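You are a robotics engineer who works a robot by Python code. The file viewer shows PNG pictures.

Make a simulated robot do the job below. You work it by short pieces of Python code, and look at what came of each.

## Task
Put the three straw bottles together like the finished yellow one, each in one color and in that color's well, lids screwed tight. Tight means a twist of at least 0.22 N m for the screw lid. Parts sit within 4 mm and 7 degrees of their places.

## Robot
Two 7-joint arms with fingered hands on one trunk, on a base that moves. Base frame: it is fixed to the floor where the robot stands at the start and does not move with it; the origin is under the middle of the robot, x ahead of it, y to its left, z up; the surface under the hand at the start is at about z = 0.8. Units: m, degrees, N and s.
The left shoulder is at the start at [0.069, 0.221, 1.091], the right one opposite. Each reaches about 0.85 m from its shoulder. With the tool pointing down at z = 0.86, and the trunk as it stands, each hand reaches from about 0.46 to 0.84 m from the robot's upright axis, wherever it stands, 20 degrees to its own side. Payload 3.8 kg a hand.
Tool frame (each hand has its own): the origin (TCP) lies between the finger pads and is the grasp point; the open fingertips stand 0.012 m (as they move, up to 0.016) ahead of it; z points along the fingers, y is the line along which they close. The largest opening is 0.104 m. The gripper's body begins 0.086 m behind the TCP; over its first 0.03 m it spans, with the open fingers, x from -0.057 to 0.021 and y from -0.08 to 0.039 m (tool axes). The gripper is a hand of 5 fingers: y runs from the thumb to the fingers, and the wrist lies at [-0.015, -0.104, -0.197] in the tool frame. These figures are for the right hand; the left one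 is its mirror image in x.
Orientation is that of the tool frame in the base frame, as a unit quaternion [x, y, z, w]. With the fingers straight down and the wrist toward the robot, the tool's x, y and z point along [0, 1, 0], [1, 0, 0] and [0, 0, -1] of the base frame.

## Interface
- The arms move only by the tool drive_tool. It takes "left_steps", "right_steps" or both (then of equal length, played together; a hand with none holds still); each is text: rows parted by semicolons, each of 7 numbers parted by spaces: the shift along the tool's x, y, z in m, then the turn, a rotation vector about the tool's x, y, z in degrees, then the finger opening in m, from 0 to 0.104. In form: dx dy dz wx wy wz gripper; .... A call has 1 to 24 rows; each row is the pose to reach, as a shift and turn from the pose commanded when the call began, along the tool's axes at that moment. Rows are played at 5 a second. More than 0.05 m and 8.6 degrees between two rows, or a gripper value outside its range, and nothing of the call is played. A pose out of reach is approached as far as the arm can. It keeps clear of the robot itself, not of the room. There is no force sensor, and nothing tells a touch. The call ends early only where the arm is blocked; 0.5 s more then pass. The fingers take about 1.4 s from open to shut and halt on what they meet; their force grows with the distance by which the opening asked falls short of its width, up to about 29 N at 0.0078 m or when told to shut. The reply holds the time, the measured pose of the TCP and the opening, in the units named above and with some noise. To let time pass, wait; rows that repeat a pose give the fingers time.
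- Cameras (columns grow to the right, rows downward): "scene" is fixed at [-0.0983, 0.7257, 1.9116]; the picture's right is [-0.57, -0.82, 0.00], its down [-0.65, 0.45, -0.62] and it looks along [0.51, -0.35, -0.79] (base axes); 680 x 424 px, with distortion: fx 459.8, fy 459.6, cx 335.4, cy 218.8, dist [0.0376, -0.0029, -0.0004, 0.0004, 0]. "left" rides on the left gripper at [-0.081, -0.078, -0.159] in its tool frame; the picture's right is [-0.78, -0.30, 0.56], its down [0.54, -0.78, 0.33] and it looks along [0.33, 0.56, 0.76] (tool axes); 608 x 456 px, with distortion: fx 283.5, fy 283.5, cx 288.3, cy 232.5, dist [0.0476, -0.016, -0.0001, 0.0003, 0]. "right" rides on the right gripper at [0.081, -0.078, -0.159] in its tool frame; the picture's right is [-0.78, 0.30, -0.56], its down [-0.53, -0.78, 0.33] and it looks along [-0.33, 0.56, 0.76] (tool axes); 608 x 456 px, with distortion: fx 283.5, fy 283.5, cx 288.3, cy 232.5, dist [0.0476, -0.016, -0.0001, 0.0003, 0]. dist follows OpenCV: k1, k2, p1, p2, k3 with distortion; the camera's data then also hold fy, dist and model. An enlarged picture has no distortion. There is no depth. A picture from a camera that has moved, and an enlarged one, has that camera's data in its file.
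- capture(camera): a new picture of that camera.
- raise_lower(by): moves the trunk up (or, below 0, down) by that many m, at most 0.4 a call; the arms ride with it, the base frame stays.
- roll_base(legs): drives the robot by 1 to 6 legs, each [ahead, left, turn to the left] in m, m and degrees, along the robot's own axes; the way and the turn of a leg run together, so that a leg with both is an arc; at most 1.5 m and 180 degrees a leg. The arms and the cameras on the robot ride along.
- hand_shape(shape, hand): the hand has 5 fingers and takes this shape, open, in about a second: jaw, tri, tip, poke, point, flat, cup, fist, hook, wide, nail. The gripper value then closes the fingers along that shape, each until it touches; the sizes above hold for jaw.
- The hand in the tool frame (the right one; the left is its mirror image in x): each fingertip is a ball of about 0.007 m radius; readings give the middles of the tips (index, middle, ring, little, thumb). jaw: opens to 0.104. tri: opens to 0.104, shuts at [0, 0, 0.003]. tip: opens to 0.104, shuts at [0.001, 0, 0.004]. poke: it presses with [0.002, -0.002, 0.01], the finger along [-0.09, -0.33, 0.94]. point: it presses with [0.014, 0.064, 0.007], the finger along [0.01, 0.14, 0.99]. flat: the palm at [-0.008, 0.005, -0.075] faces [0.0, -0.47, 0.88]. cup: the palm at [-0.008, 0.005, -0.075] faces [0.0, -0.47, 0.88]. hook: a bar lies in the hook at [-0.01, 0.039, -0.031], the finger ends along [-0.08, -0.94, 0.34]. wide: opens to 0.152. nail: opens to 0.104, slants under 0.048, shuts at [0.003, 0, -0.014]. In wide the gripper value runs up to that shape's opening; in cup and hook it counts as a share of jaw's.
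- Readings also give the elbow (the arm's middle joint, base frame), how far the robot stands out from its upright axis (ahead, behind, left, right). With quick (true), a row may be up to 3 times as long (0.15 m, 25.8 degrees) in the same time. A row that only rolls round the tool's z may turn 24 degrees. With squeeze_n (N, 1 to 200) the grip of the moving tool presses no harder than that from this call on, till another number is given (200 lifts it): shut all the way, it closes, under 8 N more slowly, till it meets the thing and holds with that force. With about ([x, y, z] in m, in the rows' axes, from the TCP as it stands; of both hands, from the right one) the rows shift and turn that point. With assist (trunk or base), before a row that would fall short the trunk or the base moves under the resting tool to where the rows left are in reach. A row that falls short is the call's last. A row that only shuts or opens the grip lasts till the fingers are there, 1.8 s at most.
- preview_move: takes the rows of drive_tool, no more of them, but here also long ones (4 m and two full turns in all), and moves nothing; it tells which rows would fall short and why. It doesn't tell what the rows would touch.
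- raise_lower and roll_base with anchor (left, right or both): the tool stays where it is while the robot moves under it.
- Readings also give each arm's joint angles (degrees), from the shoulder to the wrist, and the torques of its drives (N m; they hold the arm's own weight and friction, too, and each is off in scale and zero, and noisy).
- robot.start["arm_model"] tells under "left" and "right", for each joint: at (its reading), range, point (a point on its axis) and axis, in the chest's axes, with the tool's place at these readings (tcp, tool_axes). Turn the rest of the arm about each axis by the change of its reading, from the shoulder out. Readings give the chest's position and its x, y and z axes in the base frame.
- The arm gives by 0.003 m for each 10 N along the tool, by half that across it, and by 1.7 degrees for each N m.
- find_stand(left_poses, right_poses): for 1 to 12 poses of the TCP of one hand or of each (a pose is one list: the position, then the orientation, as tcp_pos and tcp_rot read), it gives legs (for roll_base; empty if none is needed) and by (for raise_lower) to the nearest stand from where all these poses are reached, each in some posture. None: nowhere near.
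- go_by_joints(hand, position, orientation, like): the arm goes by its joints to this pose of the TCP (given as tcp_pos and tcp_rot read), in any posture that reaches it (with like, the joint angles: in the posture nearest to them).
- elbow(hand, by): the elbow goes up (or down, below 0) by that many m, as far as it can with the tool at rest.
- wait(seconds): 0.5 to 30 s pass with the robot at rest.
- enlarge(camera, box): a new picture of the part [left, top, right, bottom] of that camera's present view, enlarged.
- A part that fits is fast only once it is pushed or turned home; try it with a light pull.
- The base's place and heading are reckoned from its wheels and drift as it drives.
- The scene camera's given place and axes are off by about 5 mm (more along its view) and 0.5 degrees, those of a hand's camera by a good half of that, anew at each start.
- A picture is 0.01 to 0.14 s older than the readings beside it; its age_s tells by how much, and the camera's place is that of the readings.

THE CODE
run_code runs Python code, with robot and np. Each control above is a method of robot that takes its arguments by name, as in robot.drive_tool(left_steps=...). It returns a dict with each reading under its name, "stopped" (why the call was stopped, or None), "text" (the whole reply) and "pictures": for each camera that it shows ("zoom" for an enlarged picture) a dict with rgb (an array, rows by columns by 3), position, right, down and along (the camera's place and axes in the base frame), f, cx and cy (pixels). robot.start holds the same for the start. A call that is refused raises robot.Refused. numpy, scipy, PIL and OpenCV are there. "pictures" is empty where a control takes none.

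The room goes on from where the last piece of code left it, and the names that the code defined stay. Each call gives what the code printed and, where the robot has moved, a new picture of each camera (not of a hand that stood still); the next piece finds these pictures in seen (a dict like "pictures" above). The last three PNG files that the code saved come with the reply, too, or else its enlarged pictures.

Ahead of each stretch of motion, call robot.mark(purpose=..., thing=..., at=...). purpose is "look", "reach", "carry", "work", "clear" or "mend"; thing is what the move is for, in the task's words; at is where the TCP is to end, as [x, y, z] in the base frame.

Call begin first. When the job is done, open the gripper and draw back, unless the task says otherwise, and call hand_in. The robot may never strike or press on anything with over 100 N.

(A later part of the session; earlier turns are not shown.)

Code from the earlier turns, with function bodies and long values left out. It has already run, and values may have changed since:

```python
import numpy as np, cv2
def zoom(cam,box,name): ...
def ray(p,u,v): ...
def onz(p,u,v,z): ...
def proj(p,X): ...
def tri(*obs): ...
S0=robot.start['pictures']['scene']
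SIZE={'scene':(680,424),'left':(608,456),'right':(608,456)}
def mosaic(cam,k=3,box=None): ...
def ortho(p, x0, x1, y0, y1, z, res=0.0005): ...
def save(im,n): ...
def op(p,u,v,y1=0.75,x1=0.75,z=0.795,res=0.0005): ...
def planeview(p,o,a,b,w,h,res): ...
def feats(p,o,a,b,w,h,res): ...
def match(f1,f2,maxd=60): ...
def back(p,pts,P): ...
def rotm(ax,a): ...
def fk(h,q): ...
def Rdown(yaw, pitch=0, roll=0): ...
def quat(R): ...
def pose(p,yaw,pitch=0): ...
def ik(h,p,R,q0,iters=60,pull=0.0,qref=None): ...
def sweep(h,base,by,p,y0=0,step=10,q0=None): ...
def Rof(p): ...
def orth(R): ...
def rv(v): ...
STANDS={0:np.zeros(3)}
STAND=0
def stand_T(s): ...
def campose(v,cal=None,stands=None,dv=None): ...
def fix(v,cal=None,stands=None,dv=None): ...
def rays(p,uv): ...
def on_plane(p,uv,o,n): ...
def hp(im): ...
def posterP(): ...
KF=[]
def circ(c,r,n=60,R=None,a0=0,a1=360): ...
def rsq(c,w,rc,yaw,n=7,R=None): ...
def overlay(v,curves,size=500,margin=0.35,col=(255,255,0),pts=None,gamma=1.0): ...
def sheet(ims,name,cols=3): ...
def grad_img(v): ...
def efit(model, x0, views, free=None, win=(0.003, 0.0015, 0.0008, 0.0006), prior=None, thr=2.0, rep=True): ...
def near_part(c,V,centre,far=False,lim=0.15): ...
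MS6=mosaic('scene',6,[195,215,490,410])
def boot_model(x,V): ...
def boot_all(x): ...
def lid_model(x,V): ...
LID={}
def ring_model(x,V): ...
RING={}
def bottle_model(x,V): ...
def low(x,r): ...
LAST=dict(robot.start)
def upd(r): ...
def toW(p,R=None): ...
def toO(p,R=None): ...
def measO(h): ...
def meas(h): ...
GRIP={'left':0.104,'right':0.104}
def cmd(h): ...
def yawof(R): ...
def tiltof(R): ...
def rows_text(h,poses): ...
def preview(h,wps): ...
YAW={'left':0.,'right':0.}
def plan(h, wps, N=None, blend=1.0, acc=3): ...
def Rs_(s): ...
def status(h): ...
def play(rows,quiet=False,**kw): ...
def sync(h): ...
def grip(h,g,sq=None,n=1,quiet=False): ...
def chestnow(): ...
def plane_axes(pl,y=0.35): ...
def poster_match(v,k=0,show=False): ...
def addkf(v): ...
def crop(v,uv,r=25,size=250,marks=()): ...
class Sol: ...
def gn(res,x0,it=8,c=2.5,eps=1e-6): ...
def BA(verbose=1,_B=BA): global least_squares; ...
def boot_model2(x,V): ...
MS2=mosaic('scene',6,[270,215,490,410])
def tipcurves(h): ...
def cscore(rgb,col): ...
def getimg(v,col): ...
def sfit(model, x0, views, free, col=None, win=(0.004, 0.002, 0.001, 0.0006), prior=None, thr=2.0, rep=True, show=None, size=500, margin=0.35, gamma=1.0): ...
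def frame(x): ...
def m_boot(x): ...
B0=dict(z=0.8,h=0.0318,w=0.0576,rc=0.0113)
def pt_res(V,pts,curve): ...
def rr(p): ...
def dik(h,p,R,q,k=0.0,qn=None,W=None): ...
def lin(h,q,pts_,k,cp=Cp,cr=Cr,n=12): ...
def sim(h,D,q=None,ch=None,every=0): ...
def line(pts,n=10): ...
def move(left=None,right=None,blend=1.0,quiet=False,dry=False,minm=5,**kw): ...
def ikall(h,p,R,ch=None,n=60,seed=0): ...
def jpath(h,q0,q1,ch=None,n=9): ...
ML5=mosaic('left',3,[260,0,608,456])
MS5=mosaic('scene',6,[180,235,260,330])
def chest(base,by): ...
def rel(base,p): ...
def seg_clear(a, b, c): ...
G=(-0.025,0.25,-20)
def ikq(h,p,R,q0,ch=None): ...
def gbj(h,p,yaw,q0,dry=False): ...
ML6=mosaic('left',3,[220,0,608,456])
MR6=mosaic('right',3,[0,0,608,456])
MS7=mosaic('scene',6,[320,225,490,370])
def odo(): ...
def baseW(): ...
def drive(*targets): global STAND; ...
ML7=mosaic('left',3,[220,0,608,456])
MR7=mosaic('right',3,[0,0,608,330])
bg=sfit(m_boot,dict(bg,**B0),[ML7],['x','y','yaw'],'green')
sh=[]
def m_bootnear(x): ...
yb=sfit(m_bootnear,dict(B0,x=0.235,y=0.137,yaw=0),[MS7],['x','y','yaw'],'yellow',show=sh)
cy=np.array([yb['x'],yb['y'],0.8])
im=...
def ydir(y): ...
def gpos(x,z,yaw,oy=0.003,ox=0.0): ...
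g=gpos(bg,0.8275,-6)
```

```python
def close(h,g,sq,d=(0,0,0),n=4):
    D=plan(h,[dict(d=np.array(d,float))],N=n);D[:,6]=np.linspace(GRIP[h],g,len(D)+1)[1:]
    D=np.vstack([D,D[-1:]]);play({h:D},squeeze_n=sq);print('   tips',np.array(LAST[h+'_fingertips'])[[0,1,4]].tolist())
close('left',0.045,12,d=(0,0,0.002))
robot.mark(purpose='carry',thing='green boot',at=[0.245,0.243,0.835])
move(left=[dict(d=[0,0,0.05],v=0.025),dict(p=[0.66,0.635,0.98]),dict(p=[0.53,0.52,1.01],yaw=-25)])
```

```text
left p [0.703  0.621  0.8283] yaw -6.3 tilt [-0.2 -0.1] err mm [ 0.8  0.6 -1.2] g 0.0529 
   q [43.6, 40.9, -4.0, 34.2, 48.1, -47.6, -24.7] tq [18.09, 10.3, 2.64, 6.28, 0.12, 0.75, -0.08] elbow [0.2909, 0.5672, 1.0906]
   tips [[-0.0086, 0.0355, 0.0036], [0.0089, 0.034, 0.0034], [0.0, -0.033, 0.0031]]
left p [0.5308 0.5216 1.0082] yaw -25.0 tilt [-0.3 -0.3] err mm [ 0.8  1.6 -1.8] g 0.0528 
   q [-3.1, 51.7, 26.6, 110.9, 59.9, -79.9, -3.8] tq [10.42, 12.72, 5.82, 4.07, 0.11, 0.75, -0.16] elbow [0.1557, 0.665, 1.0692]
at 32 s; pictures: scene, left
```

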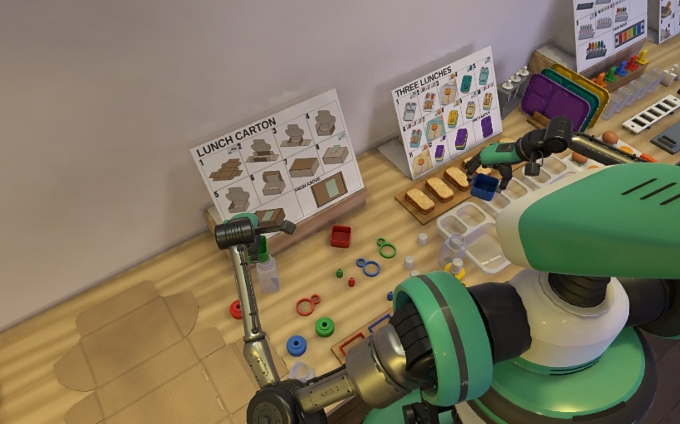

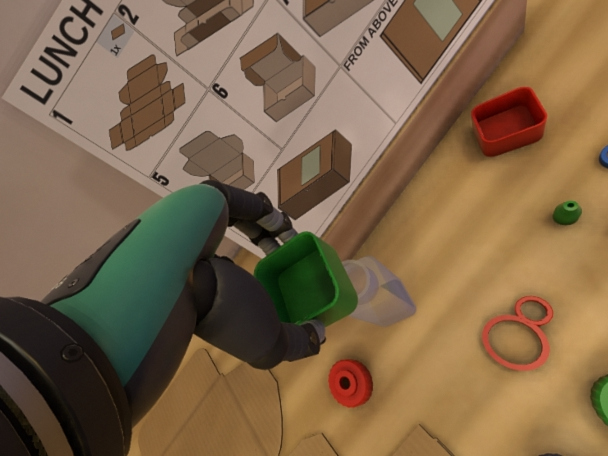

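```python
ML8=mosaic('left',3,[0,0,608,456]);print(addkf(ML8))
A1=(-0.09,0.25,0)
robot.mark(purpose='carry',thing='blue boot and green boot',at=[0.245,0.333,0.835])
drive(A1)
ML9=mosaic('left',3,[240,0,608,456]);MR9=mosaic('right',3,[0,0,608,456]);print(addkf(ML9),addkf(MR9));XP=BA(0);print(baseW())
```

```text
[78, 0]
[[-0.06, -0.0017, 19.33]] None base [-0.0917  0.2486  0.374 ] [] 33.9
[0, 0] [106, 28]
scene [-0.4 -0.9  6. ] [0.21 0.16 0.37] sd [1.4 1.3 1.9] [0.04 0.05 0.06]
left [-2.  -0.1 -1.7] [-0.11  0.29 -0.04] sd [1.1 1.  1.2] [0.06 0.06 0.07]
right [-0.7 -0.9  1.3] [0.2  0.1  0.21] sd [0.9 0.7 1.1] [0.06 0.05 0.07]
planes 0.6107 [29.9332 -0.0521] 0.6563 [30.0045 -0.1109] {1: (array([ 0.0007, -0.0008]), 0.15), 2: (array([ 0.0004, -0.0007]), -0.12)}
[-0.0906  0.2496  0.0772]
at 34 s; pictures: scene, right, left, 285_zoom.png, 286_zoom.png, 287_zoom.png
```

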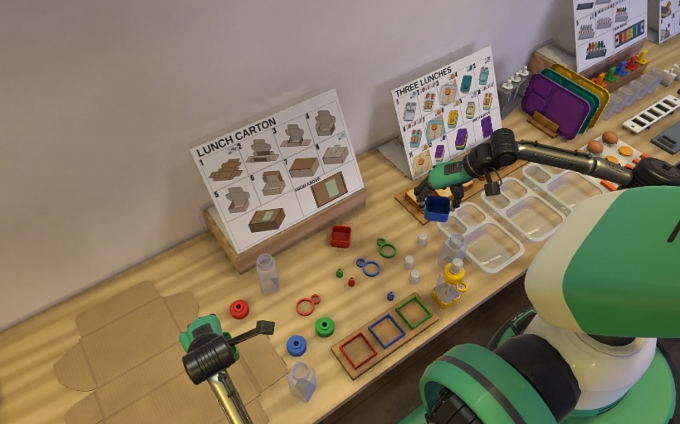

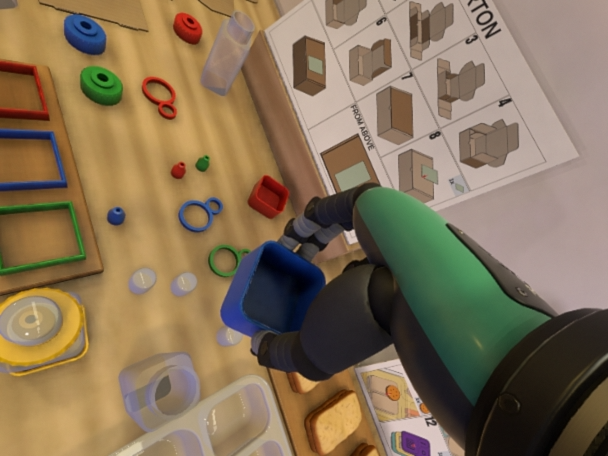

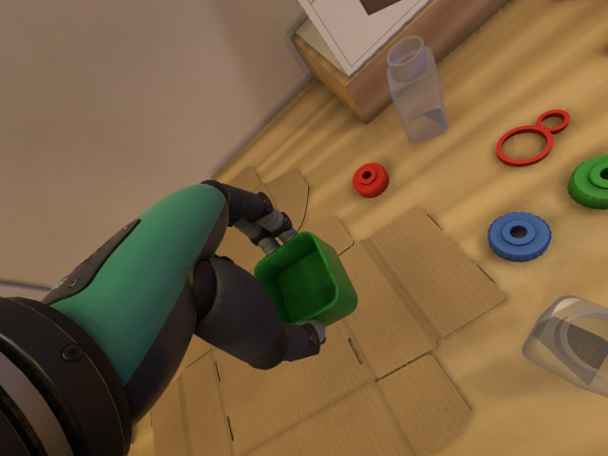

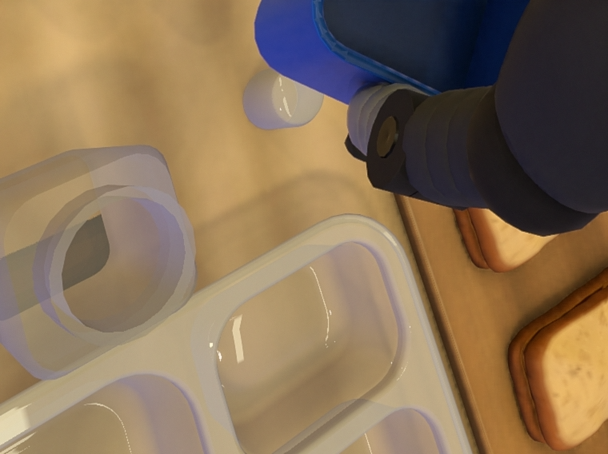

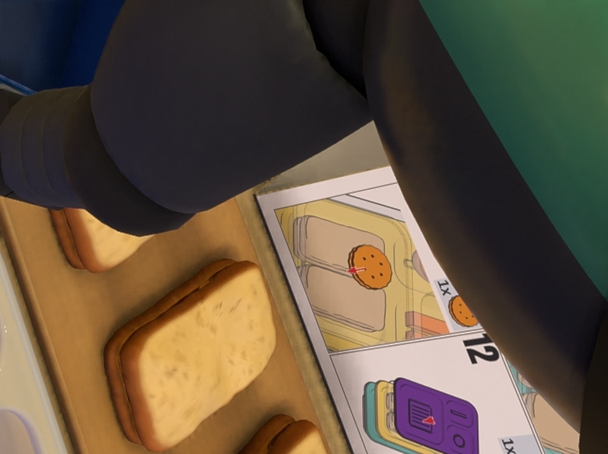

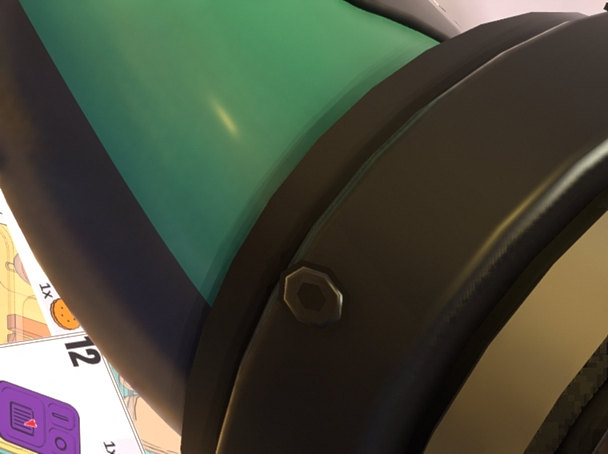

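```python
KF[:]=[v for v in KF if any(m is not None for m in v['pm'])]
def tiny(): save(np.zeros((8,8,3),np.uint8),'t.png')
MS9=mosaic('scene',6,[220,215,490,410])
def sq(c,w,yaw,n=12):
    P=[]
    for k in range(4): P+=list(np.array([[w/2,s,0] for s in np.linspace(-w/2+0.003,w/2-0.003,n)])@rv([0,0,k*np.pi/2]).T)
    return np.array(P+[P[0]])@rv([0,0,np.radians(yaw)]).T+c
def m_well(x):
    c=np.array([x['x'],x['y'],x['z']]);o=[]
    for w,sg in((x['wo'],1),(x['wi'],-1)): o.append(([sq(c+[0,0,z],w,x['yaw']) for z in(0,x['h'])],sg))
    return o
def m_wells(x):
    o=[]
    for i,col in((-1,'green'),(0,'blue'),(1,'red')):
        d=i*x['p']*ydir(x['yaw']+90);o+=[(a,b,col) for a,b in m_well(dict(x,x=x['x']+d[0],y=x['y']+d[1]))]
    return o
sh=[]
WL=sfit(m_wells,dict(x=0.246,y=0.332,z=0.804,h=0.012,wo=0.0685,wi=0.0605,yaw=0,p=0.0905),[MS9,MR9],['x','y','z','h','wo','wi','yaw','p'],win=(0.003,0.002,0.001,0.0006),show=sh,size=750,margin=0.1)
sheet(sh,'a.png')
def m_lid(x):
    c,R=frame(x);return [([circ(c+R@[0,0,z],r,60,R) for z,r in((0.0003,x['r']),(x['h'],x['r']),(x['h2'],x['r2']))],1)]
def m_lidtop(x):
    c,R=frame(x);return [([circ(c+R@[0,0,x['H']],x['rh'],24,R)],0),([circ(c+R@[0,0,x['H']],x['rb'],36,R)],0)]
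def m_lid2(x): return m_lid(x)+m_lidtop(x)
LD0=dict(z=0.8,r=0.0247,h=0.016,h2=0.02,r2=0.023,H=0.025,rh=0.0067,rb=0.0125);sh=[]
for n,vs in(('red',[MS9,ML9,MR9]),('blue',[MS9,ML9,MR9]),('green',[MS9,MR9])):
    LID[n]=sfit(m_lid2,dict(LD0,x=LID[n]['x'],y=LID[n]['y']),vs,['x','y','r','h','H','rh','rb'],n,win=(0.002,0.001,0.0006),show=sh if n=='blue' else None,size=400)
def m_ring(x):
    c,R=frame(x);c2=c+R@(x['d']*ydir(x['yaw']));Ry=R@rv([0,0,np.radians(x['yaw'])])
    f=lambda c,r,a0,a1,n:[circ(c+R@[0,0,z],r,n,Ry,a0,a1) for z in(0.0002,x['h'])]
    return [(f(c,x['ro'],35,325,44),1),(f(c,x['ri'],0,360,44),-1),(f(c2,x['so'],-115,115,20),1),(f(c2,x['si'],0,360,20),-1)]
RG0=dict(z=0.8,h=0.006,d=0.0355,ri=0.0199,ro=0.0246,si=0.0094,so=0.0135)
for n,vs in(('red',[MS9,ML9,MR9]),('blue',[MS9,MR9]),('green',[MS9,MR9,MR7])):
    RING[n]=sfit(m_ring,dict(RG0,x=RING[n]['x'],y=RING[n]['y'],yaw=RING[n]['yaw']),vs,['x','y','z','yaw','h','ri','ro','d'],n,win=(0.002,0.001,0.0006),show=sh if n=='red' else None,size=400)
sheet(sh,'b.png')
```

```text
x 0.2442±0.0, y 0.3312±0.0, z 0.8107±0.1, h 0.0126±0.1, wo 0.0672±0.1, wi 0.0600±0.1, yaw -0.1±0.0, p 0.0900±0.0 | inl 447/588
x 0.5164±0.0, y 0.6072±0.0, r 0.0247±0.0, h 0.0159±0.4, H 0.0248±0.1, rh 0.0066±0.0, rb 0.0125±0.0 | inl 208/369
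x 0.3450±0.0, y 0.5372±0.0, r 0.0248±0.0, h 0.0154±0.2, H 0.0245±0.1, rh 0.0066±0.0, rb 0.0125±0.0 | inl 203/369
x 0.3460±0.0, y 0.4517±0.0, r 0.0247±0.0, h 0.0159±0.3, H 0.0247±0.1, rh 0.0066±0.0, rb 0.0125±0.0 | inl 194/246
x 0.4258±0.0, y 0.4608±0.0, z 0.7992±0.1, yaw -84.4±0.1, h 0.0077±0.1, ri 0.0197±0.0, ro 0.0244±0.0, d 0.0350±0.1 | inl 277/396
x 0.4195±0.0, y 0.2433±0.0, z 0.7992±0.1, yaw 20.6±0.1, h 0.0077±0.1, ri 0.0197±0.0, ro 0.0244±0.0, d 0.0350±0.1 | inl 256/264
x 0.4411±0.0, y 0.1667±0.0, z 0.7991±0.1, yaw -5.8±0.1, h 0.0077±0.1, ri 0.0197±0.0, ro 0.0244±0.0, d 0.0350±0.1 | inl 353/396
at 34 s; pictures: a.png, b.png
```

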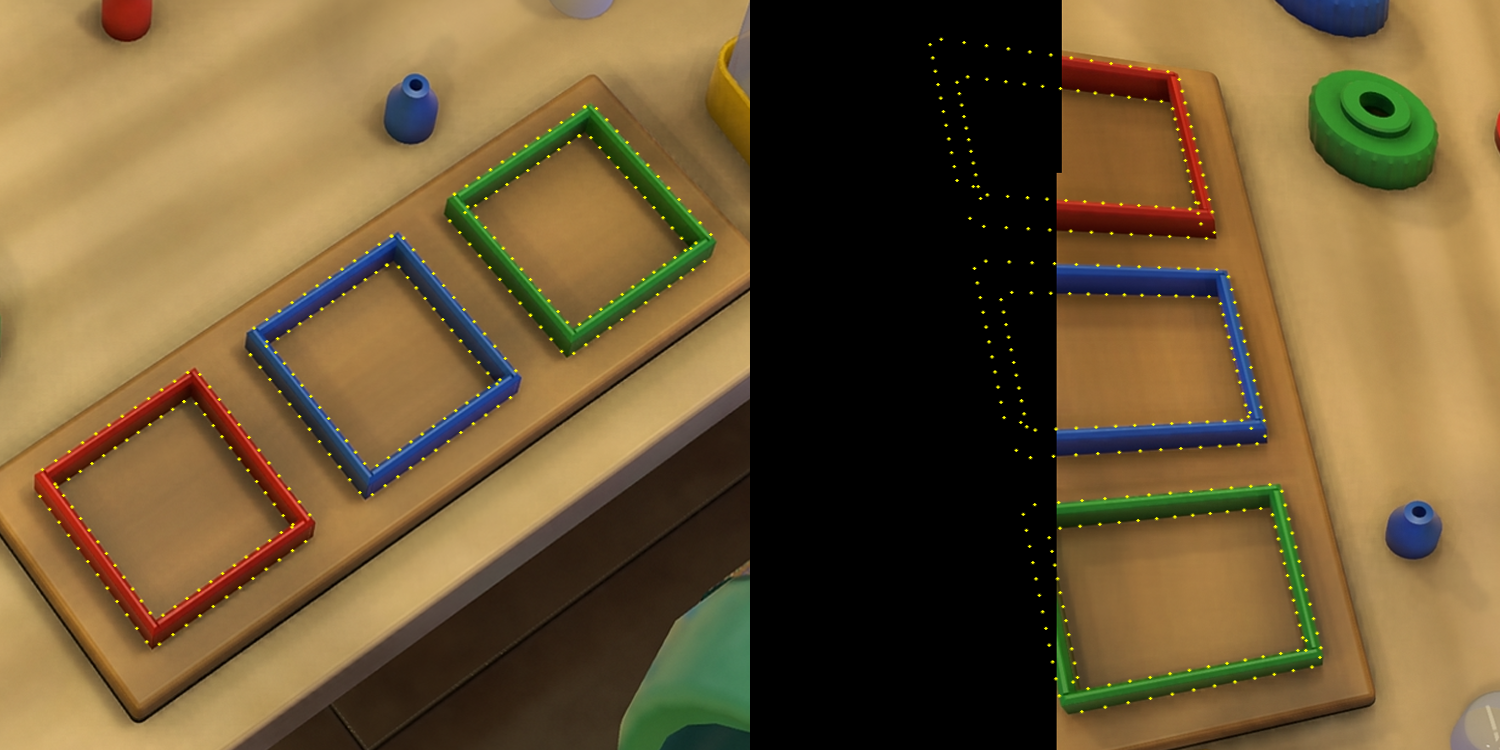

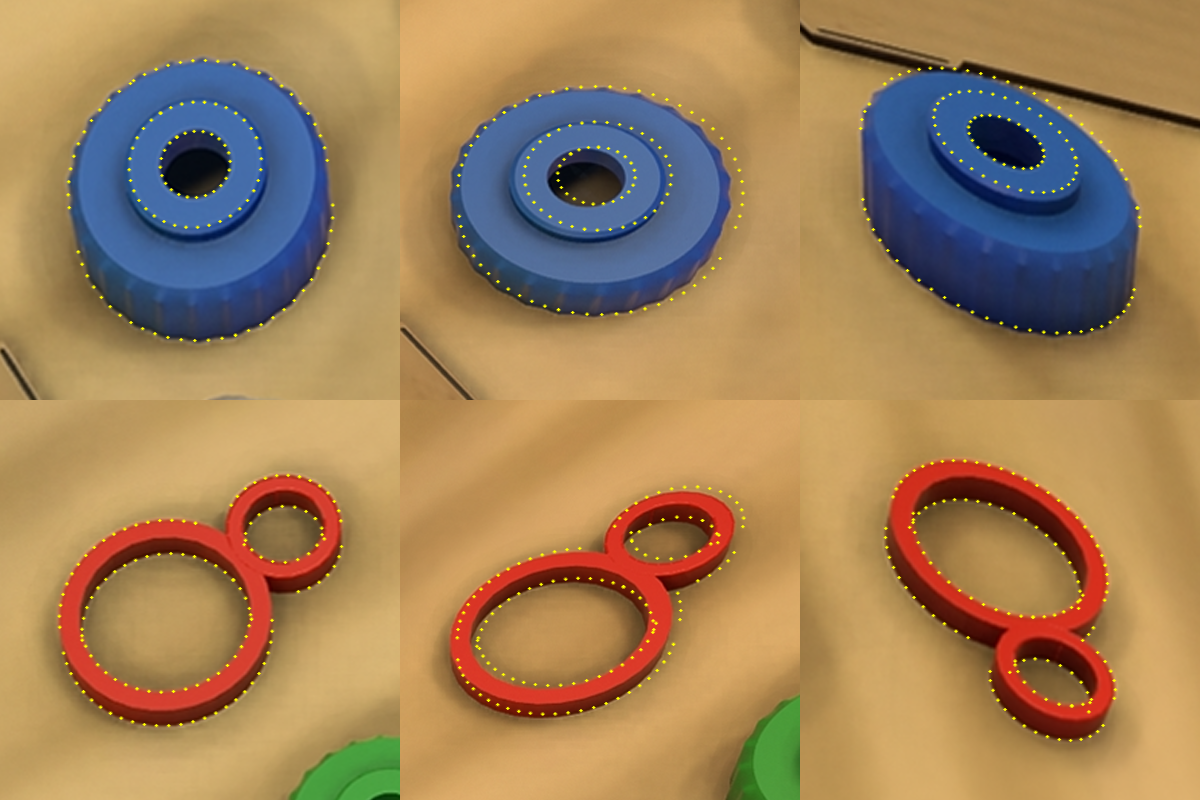

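```python
TZ=0.7993;B0['z']=TZ;LD0.update(z=TZ,H=0.0253,h=0.0165,rh=0.0066);RG0.update(z=TZ,h=0.0077,ri=0.0197,ro=0.0244,d=0.035)
WELL={c:dict(WL,x=WL['x']+i*WL['p']*ydir(WL['yaw']+90)[0],y=WL['y']+i*WL['p']*ydir(WL['yaw']+90)[1]) for i,c in((-1,'green'),(0,'blue'),(1,'red'))}
def view(cam,P,k=None,pad=12):
    # mosaic round the world points P
    v=dict(robot.capture(camera=cam)['pictures'][cam],cam=cam,stand=STAND);u=proj(fix(v),np.array(P));W,H=SIZE[cam]
    lo=np.clip(u.min(0)-pad,0,[W,H]);hi=np.clip(u.max(0)+pad,0,[W,H])
    k=k or (6 if cam=='scene' else 3)
    m=mosaic(cam,k,[lo[0],lo[1],hi[0],hi[1]]);m['stand']=STAND;return m
def box(c,r,z0,z1): return [[c[0]+a*r,c[1]+b*r,z] for a in(-1,1) for b in(-1,1) for z in(z0,z1)]
HELD={}
def setheld(h,x):
    p,R=meas(h);c,Ro=frame(x);Ro=Ro@rv([0,0,np.radians(x.get('yaw',0))]);HELD[h]=(R.T@(c-p),R.T@Ro)
    print('in hand',(HELD[h][0]*1e3).round(1),'axis',np.degrees(HELD[h][1][:2,2]).round(1),'yaw rel %.1f'%(((x.get('yaw',0)-yawof(R))+180)%360-180))
def heldx(h,base):
    p,R=meas(h);c=p+R@HELD[h][0];Ro=R@HELD[h][1];z=Ro[:,2];t=np.cross([0,0,1.],z);t=t/max(1e-9,np.linalg.norm(t))*np.arccos(np.clip(z[2],-1,1));Ry=rv(t).T@Ro
    return dict(base,x=c[0],y=c[1],z=c[2],tx=np.degrees(t[0]),ty=np.degrees(t[1]),yaw=np.degrees(np.arctan2(Ry[1,0],Ry[0,0])))
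def tcp_for(h,c,yaw,level=True):
    # TCP pose that puts the held thing's base at c, upright, with the hand at this yaw
    R=Rdown(yaw)
    if level:
        z=R@HELD[h][1][:,2];t=np.cross(z,[0,0,1.]);R=rv(t/max(1e-9,np.linalg.norm(t))*np.arccos(np.clip(z[2],-1,1)))@R
    return dict(p=np.array(c)-R@HELD[h][0],yaw=yaw+((yawof(R)-yaw+180)%360-180),tilt=tuple(tiltof(R)))
def guess(h,base,off,yawrel=0):
    p,R=meas(h);c=p+R@np.array(off);return dict(base,x=c[0],y=c[1],z=c[2],tx=0,ty=0,yaw=yawof(R)+yawrel)
sh=[]
for h,col,off in(('right','blue',[0,-0.005,0.0285]),('left','green',[0,-0.001,0.0285])):
    x=guess(h,B0,off);v=view(h,box([x['x'],x['y']],0.035,x['z'],x['z']+0.03))
    x=sfit(m_boot,x,[v],['x','y','z','yaw','tx','ty'],col,show=sh,size=400);setheld(h,x)
sheet(sh,'a.png')
```

```text
x 0.3613±0.1, y 0.0991±0.1, z 1.0110±0.2, yaw 46.8±0.2, tx -0.2±0.4, ty 0.1±0.4 | inl 37/57
in hand [-1.1 -1.9 28.8] axis [0.  0.2] yaw rel 2.0
x 0.3504±0.1, y 0.7018±0.1, z 0.9792±0.2, yaw -5.0±0.2, tx -0.2±0.4, ty 0.7±0.5 | inl 38/57
in hand [-0.4  0.7 29.1] axis [-0.   0.8] yaw rel 0.7
at 34 s; pictures: a.png
```

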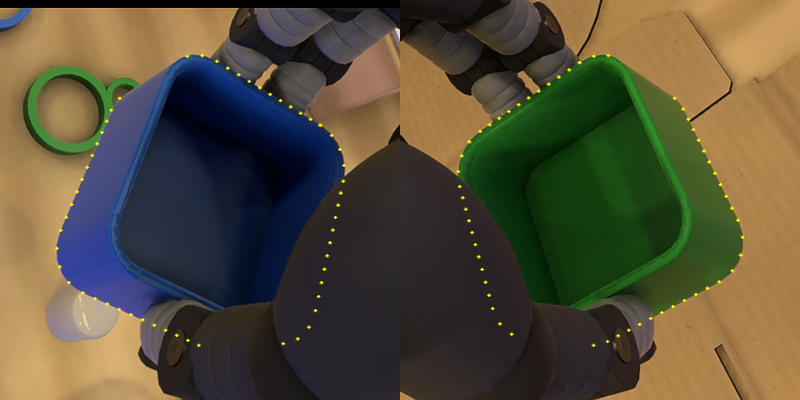

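```python
def wc(col,z): return np.array([WELL[col]['x'],WELL[col]['y'],z])
sync('right');t=tcp_for('right',wc('blue',0.832),-0.1+90-2.0)
robot.mark(purpose='carry',thing='blue boot',at=[float(a) for a in t['p']])
move(right=[dict(p=[0.31,0.27,1.02],yaw=75),dict(t,p=t['p']+[0.004,-0.004,0.07]),dict(t,v=0.025)])
def relfit(h,mh,xh,ch,mt,xt,ct,fh=('x','y','yaw'),ft=('x','y','yaw'),cams=None,r=0.04,wins=(0.003,0.0015,0.0008,0.0005),size=380,hz=0.032,tz=(0,0.013),thr=2.0,name='a.png',rt=None):
    sh=[];out=[]
    for cam in cams or(h,'scene'):
        v=view(cam,box([xh['x'],xh['y']],r,xh['z'],xh['z']+hz)+box([xt['x'],xt['y']],rt or r,xt['z']+tz[0],xt['z']+tz[1]));print(cam)
        a=sfit(mh,xh,[v],list(fh),ch,wins,show=sh,size=size,thr=thr);b=sfit(mt,xt,[v],list(ft),ct,wins,show=sh,size=size,thr=thr)
        d=np.array([b['x']-a['x'],b['y']-a['y']]);V=fix(v);k=(np.array([a['x'],a['y']])-V['position'][:2])/(V['position'][2]-a['z'])
        print('   target-held mm',(d*1e3).round(2),'dyaw %.1f'%((b.get('yaw',0)-a.get('yaw',0)+45)%90-45),'slope',k.round(2));out.append((d,k,a,b,v))
    sheet(sh,name,4)
    if len(out)>1:
        A=np.vstack([np.c_[np.eye(2),-o[1]] for o in out]+[[0,0,0.3]]);s=np.linalg.lstsq(A,np.r_[np.concatenate([o[0] for o in out]),0],rcond=None)[0];print('joint: shift mm',(s[:2]*1e3).round(2),'held higher by',round(s[2]*1e3,2))
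    return out
o=relfit('right',m_boot,heldx('right',B0),'blue',m_well,WELL['blue'],'blue')
```

```text
right p [0.2438 0.3345 0.86  ] yaw 88.0 tilt [-0.1 -0.2] err mm [ 0.6  1.5 -0.8] g 0.0499 
   q [49.9, 27.8, -76.2, 107.3, 61.7, -57.1, -17.1] tq [13.76, -0.66, 4.65, 3.84, 0.34, 0.64, 0.11] elbow [0.1404, -0.0797, 1.0594]
right
x 0.2452±0.0, y 0.3330±0.0, yaw 89.1±0.2 | inl 29/57
x 0.2452±0.0, y 0.3318±0.0, yaw -0.1±0.1 | inl 35/98
   target-held mm [ 0.02 -1.12] dyaw 0.8 slope [0.46 0.38]
scene
x 0.2443±0.1, y 0.3324±0.1, yaw 89.1±0.3 | inl 27/57
x 0.2443±0.1, y 0.3312±0.1, yaw -0.0±0.2 | inl 36/98
   target-held mm [-0.02 -1.25] dyaw 0.9 slope [ 0.31 -0.36]
joint: shift mm [-0.05 -1.18] held higher by -0.13
at 37 s; pictures: scene, right, a.png
```

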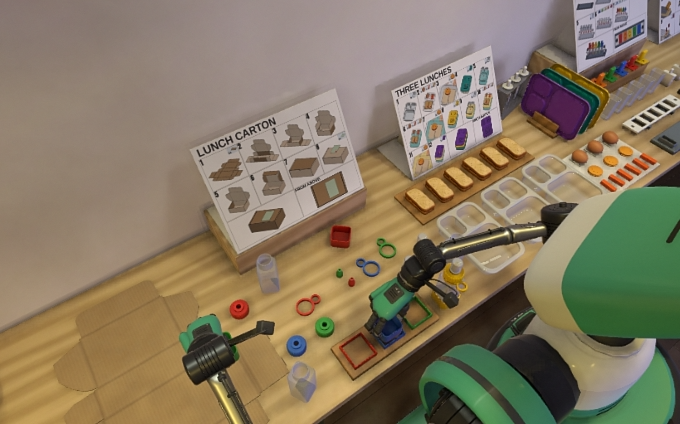

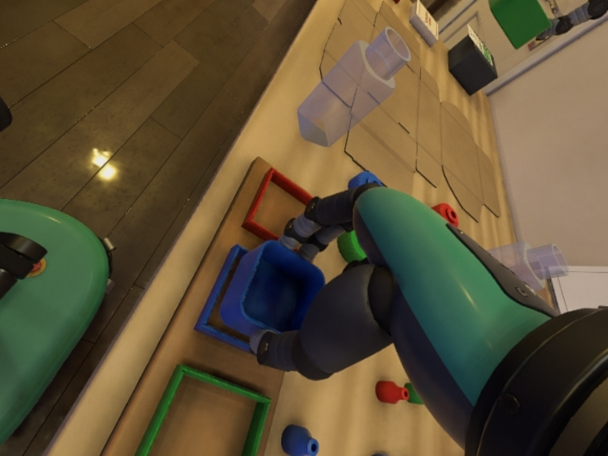

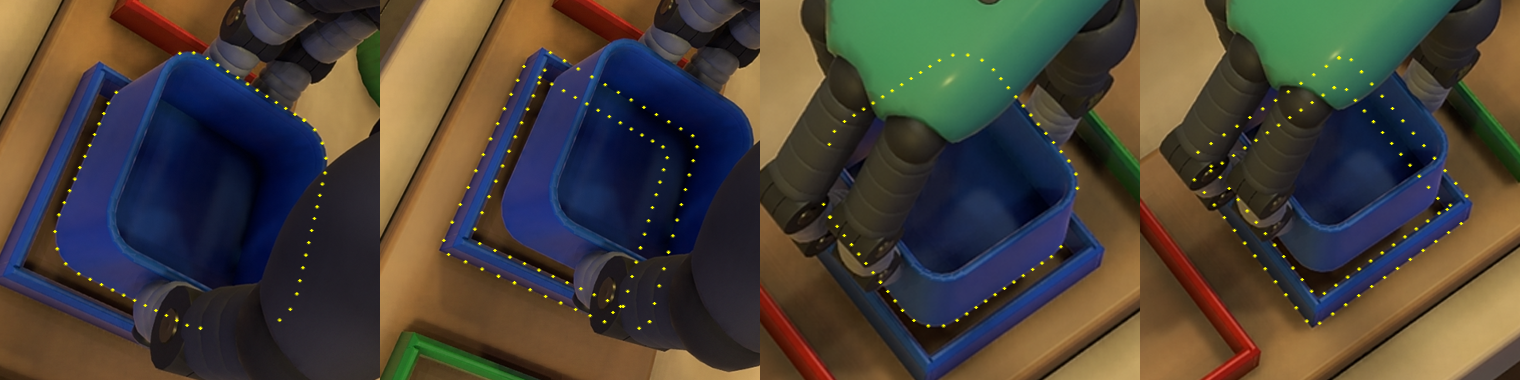

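```python
def nudge(h,d,dyaw=0,v=0.006,**kw):
    # small correction first, then straight down
    d=np.array(d,float);y=YAW[h]+dyaw
    return move(**{h:[dict(d=[d[0],d[1],min(0,max(d[2],-0.002))],yaw=y,v=0.003),dict(d=[0,0,d[2]-min(0,max(d[2],-0.002))],v=v)]},**kw)
nudge('right',[0,-0.0012,-0.0205],0.85)
e=(meas('right')[0]-cmd('right')[0])[2];assert e<0.002,e
robot.mark(purpose='clear',thing='blue boot',at=[0.30,0.20,1.03])
grip('right',0.070)
def m_bottle(x):
    c,R=frame(x)
    return [([circ(c+R@[0,0,x['H']],x['ro'],40,R)],0),([circ(c+R@[0,0,x['H']],x['ri'],40,R)],0),
            ([rsq(c+R@[0,0,x['h']],x['w'],x['rc'],x['yaw'],R=R)],0),([rsq(c+R@[0,0,x['z0']],x['wb'],x['rc'],x['yaw'],R=R)],0)]
BT0=dict(z=TZ,H=0.128,h=0.104,ro=0.019,ri=0.016,w=0.048,wb=0.048,rc=0.008,z0=0.0)
BOT={};sh=[]
BOT[2]=sfit(m_bottle,dict(BT0,x=0.538,y=0.503,yaw=-27),[MS9,ML5,ML7,ML6],['x','y','yaw','H','h','w','wb','rc','ro','ri'],None,(0.002,0.001,0.0006),thr=1.0,show=sh,size=600,margin=0.15)
sheet(sh[:3],'a.png')
```

```text
right p [0.2438 0.3336 0.8404] yaw 88.5 tilt [-0.  -0.2] err mm [0.6 1.8 0.1] g 0.0499 
   q [48.5, 27.3, -77.1, 104.8, 61.3, -55.1, -19.4] tq [12.33, -0.51, 3.33, 3.82, 0.38, 0.58, 0.23] elbow [0.1362, -0.0763, 1.0522]
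right p [0.2434 0.3345 0.8393] yaw 88.5 tilt [-0.  -0.2] err mm [ 0.2  2.7 -1. ] g 0.0708 
   q [48.5, 27.3, -77.2, 104.7, 61.3, -55.0, -19.5] tq [14.26, -0.84, 4.52, 3.8, 0.32, 0.54, 0.19] elbow [0.1362, -0.0763, 1.0522]
   tips [[0.0089, 0.0419, 0.0052], [-0.0089, 0.0418, 0.0045], [-0.0248, -0.0075, -0.0553], [-0.0369, -0.0076, -0.0632], [0.0002, -0.0439, 0.0024]] None
x 0.5381±0.0, y 0.5027±0.0, yaw -26.9±0.1, H 0.1288±0.1, h 0.1049±0.1, w 0.0469±0.0, wb 0.0461±0.0, rc 0.0047±0.1, ro 0.0189±0.0, ri 0.0159±0.0 | inl 547/784
at 39 s; pictures: scene, right, a.png
```

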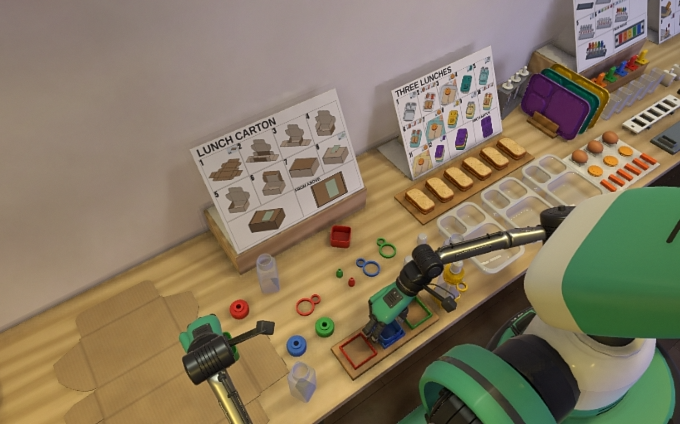

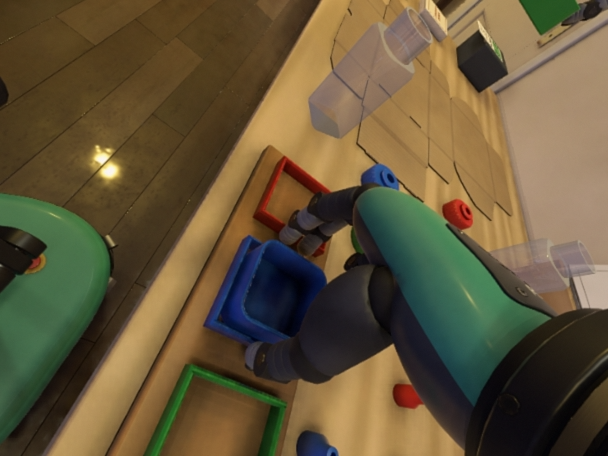

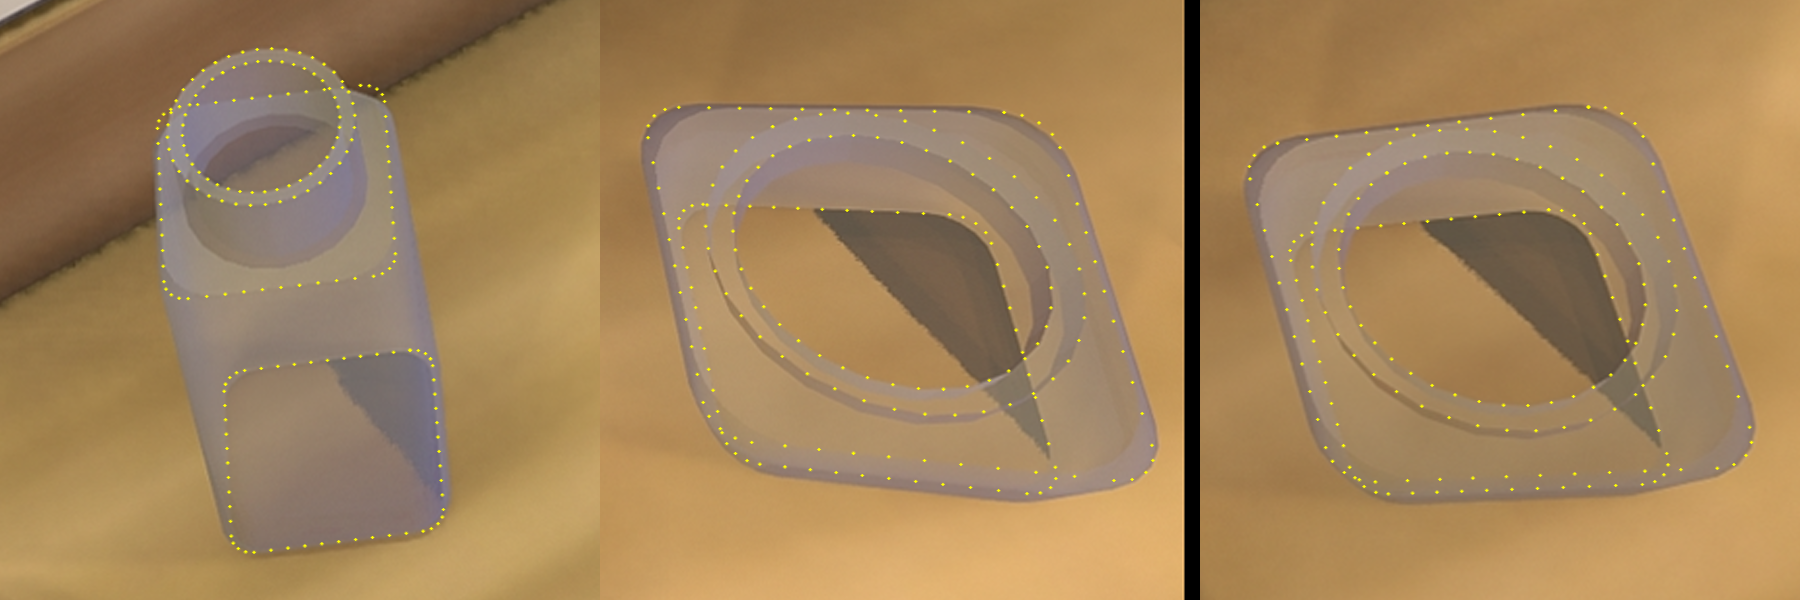

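```python
def m_bbody(x):
    c,R=frame(x);ch=x['ch']
    return [([rsq(c+R@[0,0,z],w,rc,x['yaw'],R=R) for z,w,rc in((ch,x['w'],x['rc']),(0,x['w']-2*ch,x['rc']-ch),(x['h']-ch,x['w'],x['rc']),(x['h'],x['w']-2*ch,x['rc']-ch))],1)]
def m_neck(x):
    c,R=frame(x);return [([circ(c+R@[0,0,x['H']],x['ro'],40,R)],0),([circ(c+R@[0,0,x['H']],x['ri'],40,R)],0)]
def m_bottle(x): return m_bbody(x)+m_neck(x)
BT0=dict(z=TZ,H=0.1288,h=0.105,ro=0.0189,ri=0.0159,w=0.0505,rc=0.0095,ch=0.002);sh=[]
BOT[2]=sfit(m_bottle,dict(BT0,x=0.5381,y=0.5027,yaw=-27),[MS9,ML5,ML7,ML6,MR9],['x','y','yaw','h','w','rc','ch'],'clear',(0.002,0.001,0.0006),thr=0.7,show=sh,size=400,margin=0.15)
sh=sh[:2]
for k in('h','w','rc','ch'): BT0[k]=BOT[2][k]
VS=fix(MS9);c1=onz(fix(dict(S0,cam='scene')),456,241,0.928);c3=onz(fix(dict(S0,cam='scene')),302,370,0.928);print(c1,c3)
BOT[1]=sfit(m_bottle,dict(BT0,x=c1[0],y=c1[1],yaw=0),[MS9,MR9,MR7],['x','y','yaw'],'clear',(0.004,0.002,0.001,0.0006),thr=0.7,show=sh,size=400,margin=0.15)
BOT[3]=sfit(m_bottle,dict(BT0,x=c3[0],y=c3[1],yaw=28),[MS9,MS2,MS6],['x','y','yaw'],'clear',(0.004,0.002,0.001,0.0006),thr=0.7,show=sh,size=400,margin=0.15)
sheet(sh[:6],'a.png')
```

```text
x 0.5381±0.0, y 0.5027±0.0, yaw -26.6±0.1, h 0.1029±0.2, w 0.0499±0.0, rc 0.0093±0.1, ch 0.0024±0.1 | inl 621/695
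[0.3016 0.0647 0.928 ] [0.2441 0.5766 0.928 ]
x 0.3030±0.0, y 0.0634±0.0, yaw 7.7±0.5 | inl 40/417
x 0.2468±0.0, y 0.5794±0.0, yaw 26.4±0.1 | inl 365/417
at 39 s; pictures: a.png
```

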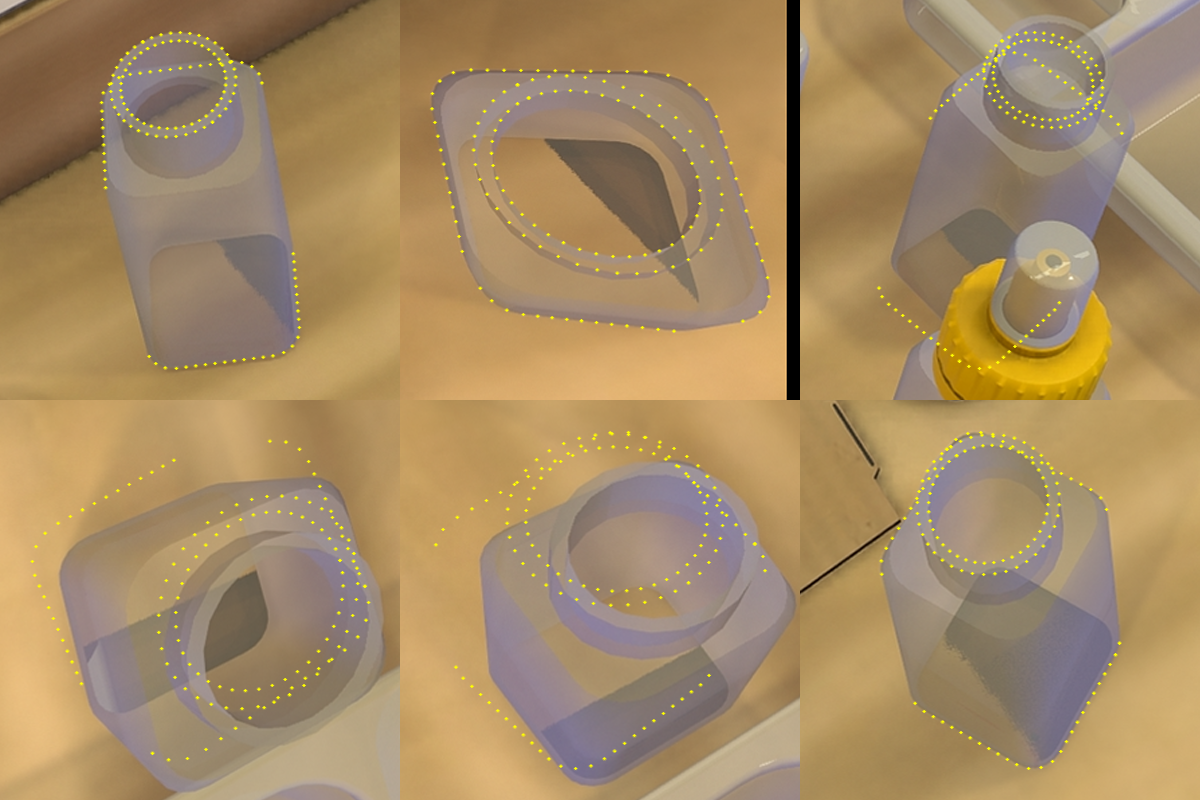

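```python
sh=[]
BOT[1]=sfit(m_bottle,dict(BT0,x=0.305,y=0.056,yaw=0),[MS9,MR9,MR7],['x','y','yaw'],'clear',(0.004,0.002,0.001,0.0006),thr=0.7,show=sh,size=400,margin=0.15);sheet(sh,'b.png')
sync('left');sync('right')
tL=tcp_for('left',wc('green',0.832),-90-0.1-0.7)
y1=BOT[1]['yaw']+90;g1=gpos(BOT[1],TZ+0.094,y1,0.002)
robot.mark(purpose='carry',thing='green boot',at=[float(a) for a in tL['p']])
WLp=[dict(p=[0.33,0.56,1.0],yaw=-45),dict(p=[0.27,0.33,0.96],yaw=-85),dict(tL,p=tL['p']+[0.002,0.004,0.05]),dict(tL,v=0.025)]
WRp=[dict(d=[0,0,0.05],v=0.035),dict(p=[0.31,0.27,0.99]),dict(p=g1+[0.012,0.05,0.115],yaw=y1,tilt=(0,0),g=0.076),dict(p=g1+[0,0,0.06]),dict(p=g1,v=0.02)]
rows=move(left=WLp,right=WRp,dry=True)
print(np.c_[rows['left'][:,:4],rows['right'][:,:4]][::2].round(2))
```

```text
x 0.3059±0.0, y 0.0547±0.0, yaw -0.3±0.1 | inl 319/417
left {'q': array([ 22.2,  27.7, -44.3, 113.3,  57.9, -75.8, -39.3]), 'margin': 20, 'j': 4, 'err': np.float64(0.0), 'elbow': array([0.05, 0.59, 0.99]), 'ezmin': np.float64(0.99), 'j4': 111, 'step': 7, 'n': 18}
left hand would fall short: row 13, 14, 15, 16, 17, 18 (row 13: the arm would meet the other arm; short by 0.034 m and 3.0 degrees; the last pose is in reach with the trunk moved by -0.2 m; with assist the robot looks for a place from which the rows are in reach)
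left fingertips at the last pose, as now bent (base frame): [[0.233, 0.208, 0.857], [0.251, 0.209, 0.857], [0.268, 0.249, 0.926], [0.28, 0.25, 0.932], [0.243, 0.276, 0.858]]
right {'q': array([ 43.4,  64.7, -56.4, 106.9, 100.2, -62.9, -62.1]), 'margin': 31, 'j': 4, 'err': np.float64(0.0), 'elbow': array([ 0.05, -0.22,  1.14]), 'ezmin': np.float64(1.05), 'j4': 106, 'step': 5, 'n': 18}
[[  0.35   0.7    1.01  -7.54   0.24   0.33   0.85  88.5 ]
 [  0.34   0.65   1.01 -20.27   0.25   0.33   0.89  88.5 ]
 [  0.33   0.6    1.   -35.18   0.28   0.3    0.95  88.5 ]
 [  0.32   0.53   1.   -49.52   0.31   0.25   0.99  88.63]
 [  0.3    0.46   0.98 -62.87   0.31   0.19   1.    89.1 ]
 [  0.28   0.38   0.97 -76.19   0.32   0.12   1.    89.56]
 [  0.26   0.31   0.95 -86.42   0.31   0.07   0.96  89.67]
 [  0.25   0.25   0.91 -90.38   0.31   0.06   0.92  89.67]
 [  0.24   0.24   0.87 -90.8    0.31   0.06   0.9   89.67]]
at 39 s; pictures: scene, b.png
```

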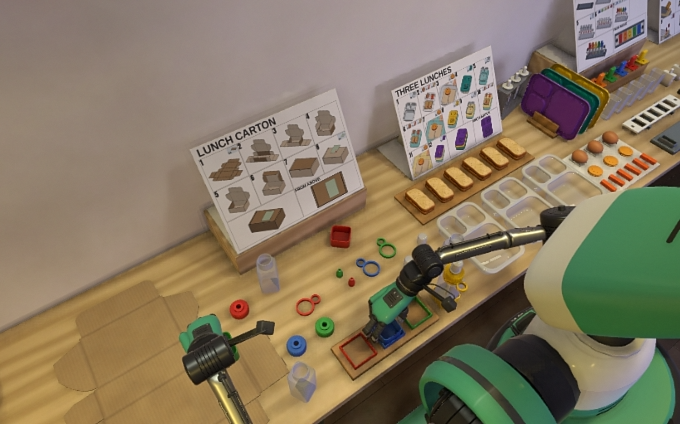

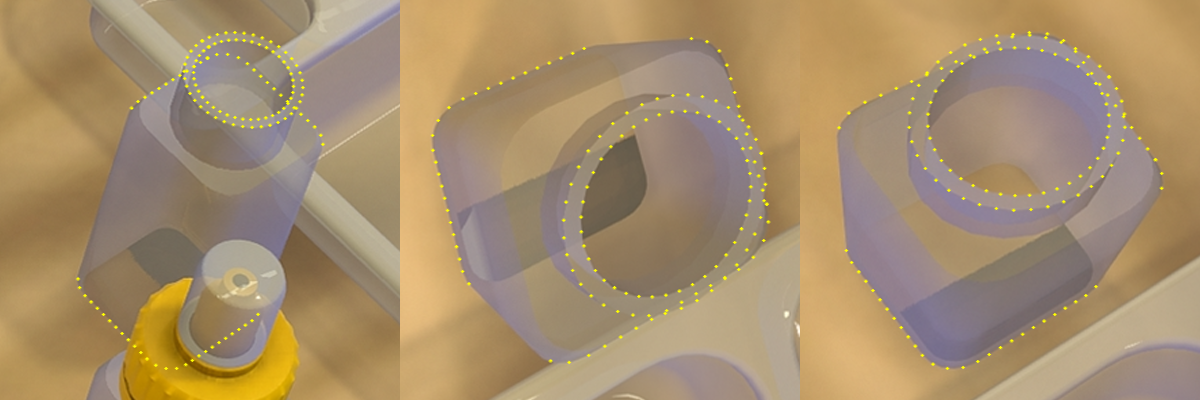

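```python
def check(rows,dry=False,minm=5):
    ok=True
    for h,D in rows.items():
        s=sim(h,D);bad=s['margin']<minm or s['err']>0.001 or s['j4']<22 or s['step']>22
        if dry or bad: print(h,{k:(v.tolist() if hasattr(v,'tolist') else v) for k,v in s.items()})
        ok&=not bad
    n=len(next(iter(rows.values())));idx=np.unique(np.linspace(0,n-1,min(24,n)).round().astype(int))
    txt=robot.preview_move(**{h+'_steps':rows_text(h,[(a[:3],Rs_(a),a[6]) for a in D[idx]]) for h,D in rows.items()})['text']
    if 'every row is in reach' not in txt or 'short' in txt: print('\n'.join(l for l in txt.split('\n') if 'fingertips' not in l));ok=False
    return ok
def move(left=None,right=None,blend=1.0,quiet=False,dry=False,minm=5,**kw):
    W={h:w for h,w in(('left',left),('right',right)) if w is not None}
    N=max(len(plan(h,w,blend=blend)) for h,w in W.items());rows={h:plan(h,w,N,blend) for h,w in W.items()}
    ok=check(rows,dry,minm)
    if dry: print('ok',ok);return rows
    if not ok: raise RuntimeError('not played')
    return play(rows,quiet,**kw)
move(left=WLp,right=WRp)
o=relfit('left',m_boot,heldx('left',B0),'green',m_well,WELL['green'],'green')
```

```text
left p [0.2447 0.2415 0.8623] yaw -90.7 tilt [-0.6  0.1] err mm [ 0.2 -0.7  1.2] g 0.0521 
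   q [21.9, 27.1, -44.1, 113.0, 57.3, -75.9, -39.4] tq [11.71, -0.6, 4.45, 6.03, 0.3, 0.74, -0.08] elbow [0.0429, 0.5897, 0.996]
right p [0.3073 0.0549 0.8943] yaw 90.0 tilt [-0.3  0.2] err mm [ 1.4 -1.8  1. ] g 0.0763 
   q [42.5, 64.0, -55.2, 105.8, 100.4, -63.9, -63.1] tq [12.47, 6.42, 5.42, 1.3, 0.61, 0.3, 0.14] elbow [0.0451, -0.2209, 1.1344]
left
x 0.2436±0.0, y 0.2397±0.0, yaw -90.4±0.2 | inl 31/57
x 0.2439±0.0, y 0.2416±0.0, yaw -0.0±0.1 | inl 30/98
   target-held mm [0.36 1.9 ] dyaw 0.4 slope [ 0.42 -0.44]
scene
x 0.2437±0.2, y 0.2392±0.1, yaw -90.5±0.5 | inl 22/57
x 0.2440±0.1, y 0.2412±0.1, yaw -0.1±0.2 | inl 34/98
   target-held mm [0.26 2.05] dyaw 0.4 slope [ 0.31 -0.45]
joint: shift mm [0.29 2.  ] held higher by -0.04
at 44 s; pictures: scene, right, left, a.png
```

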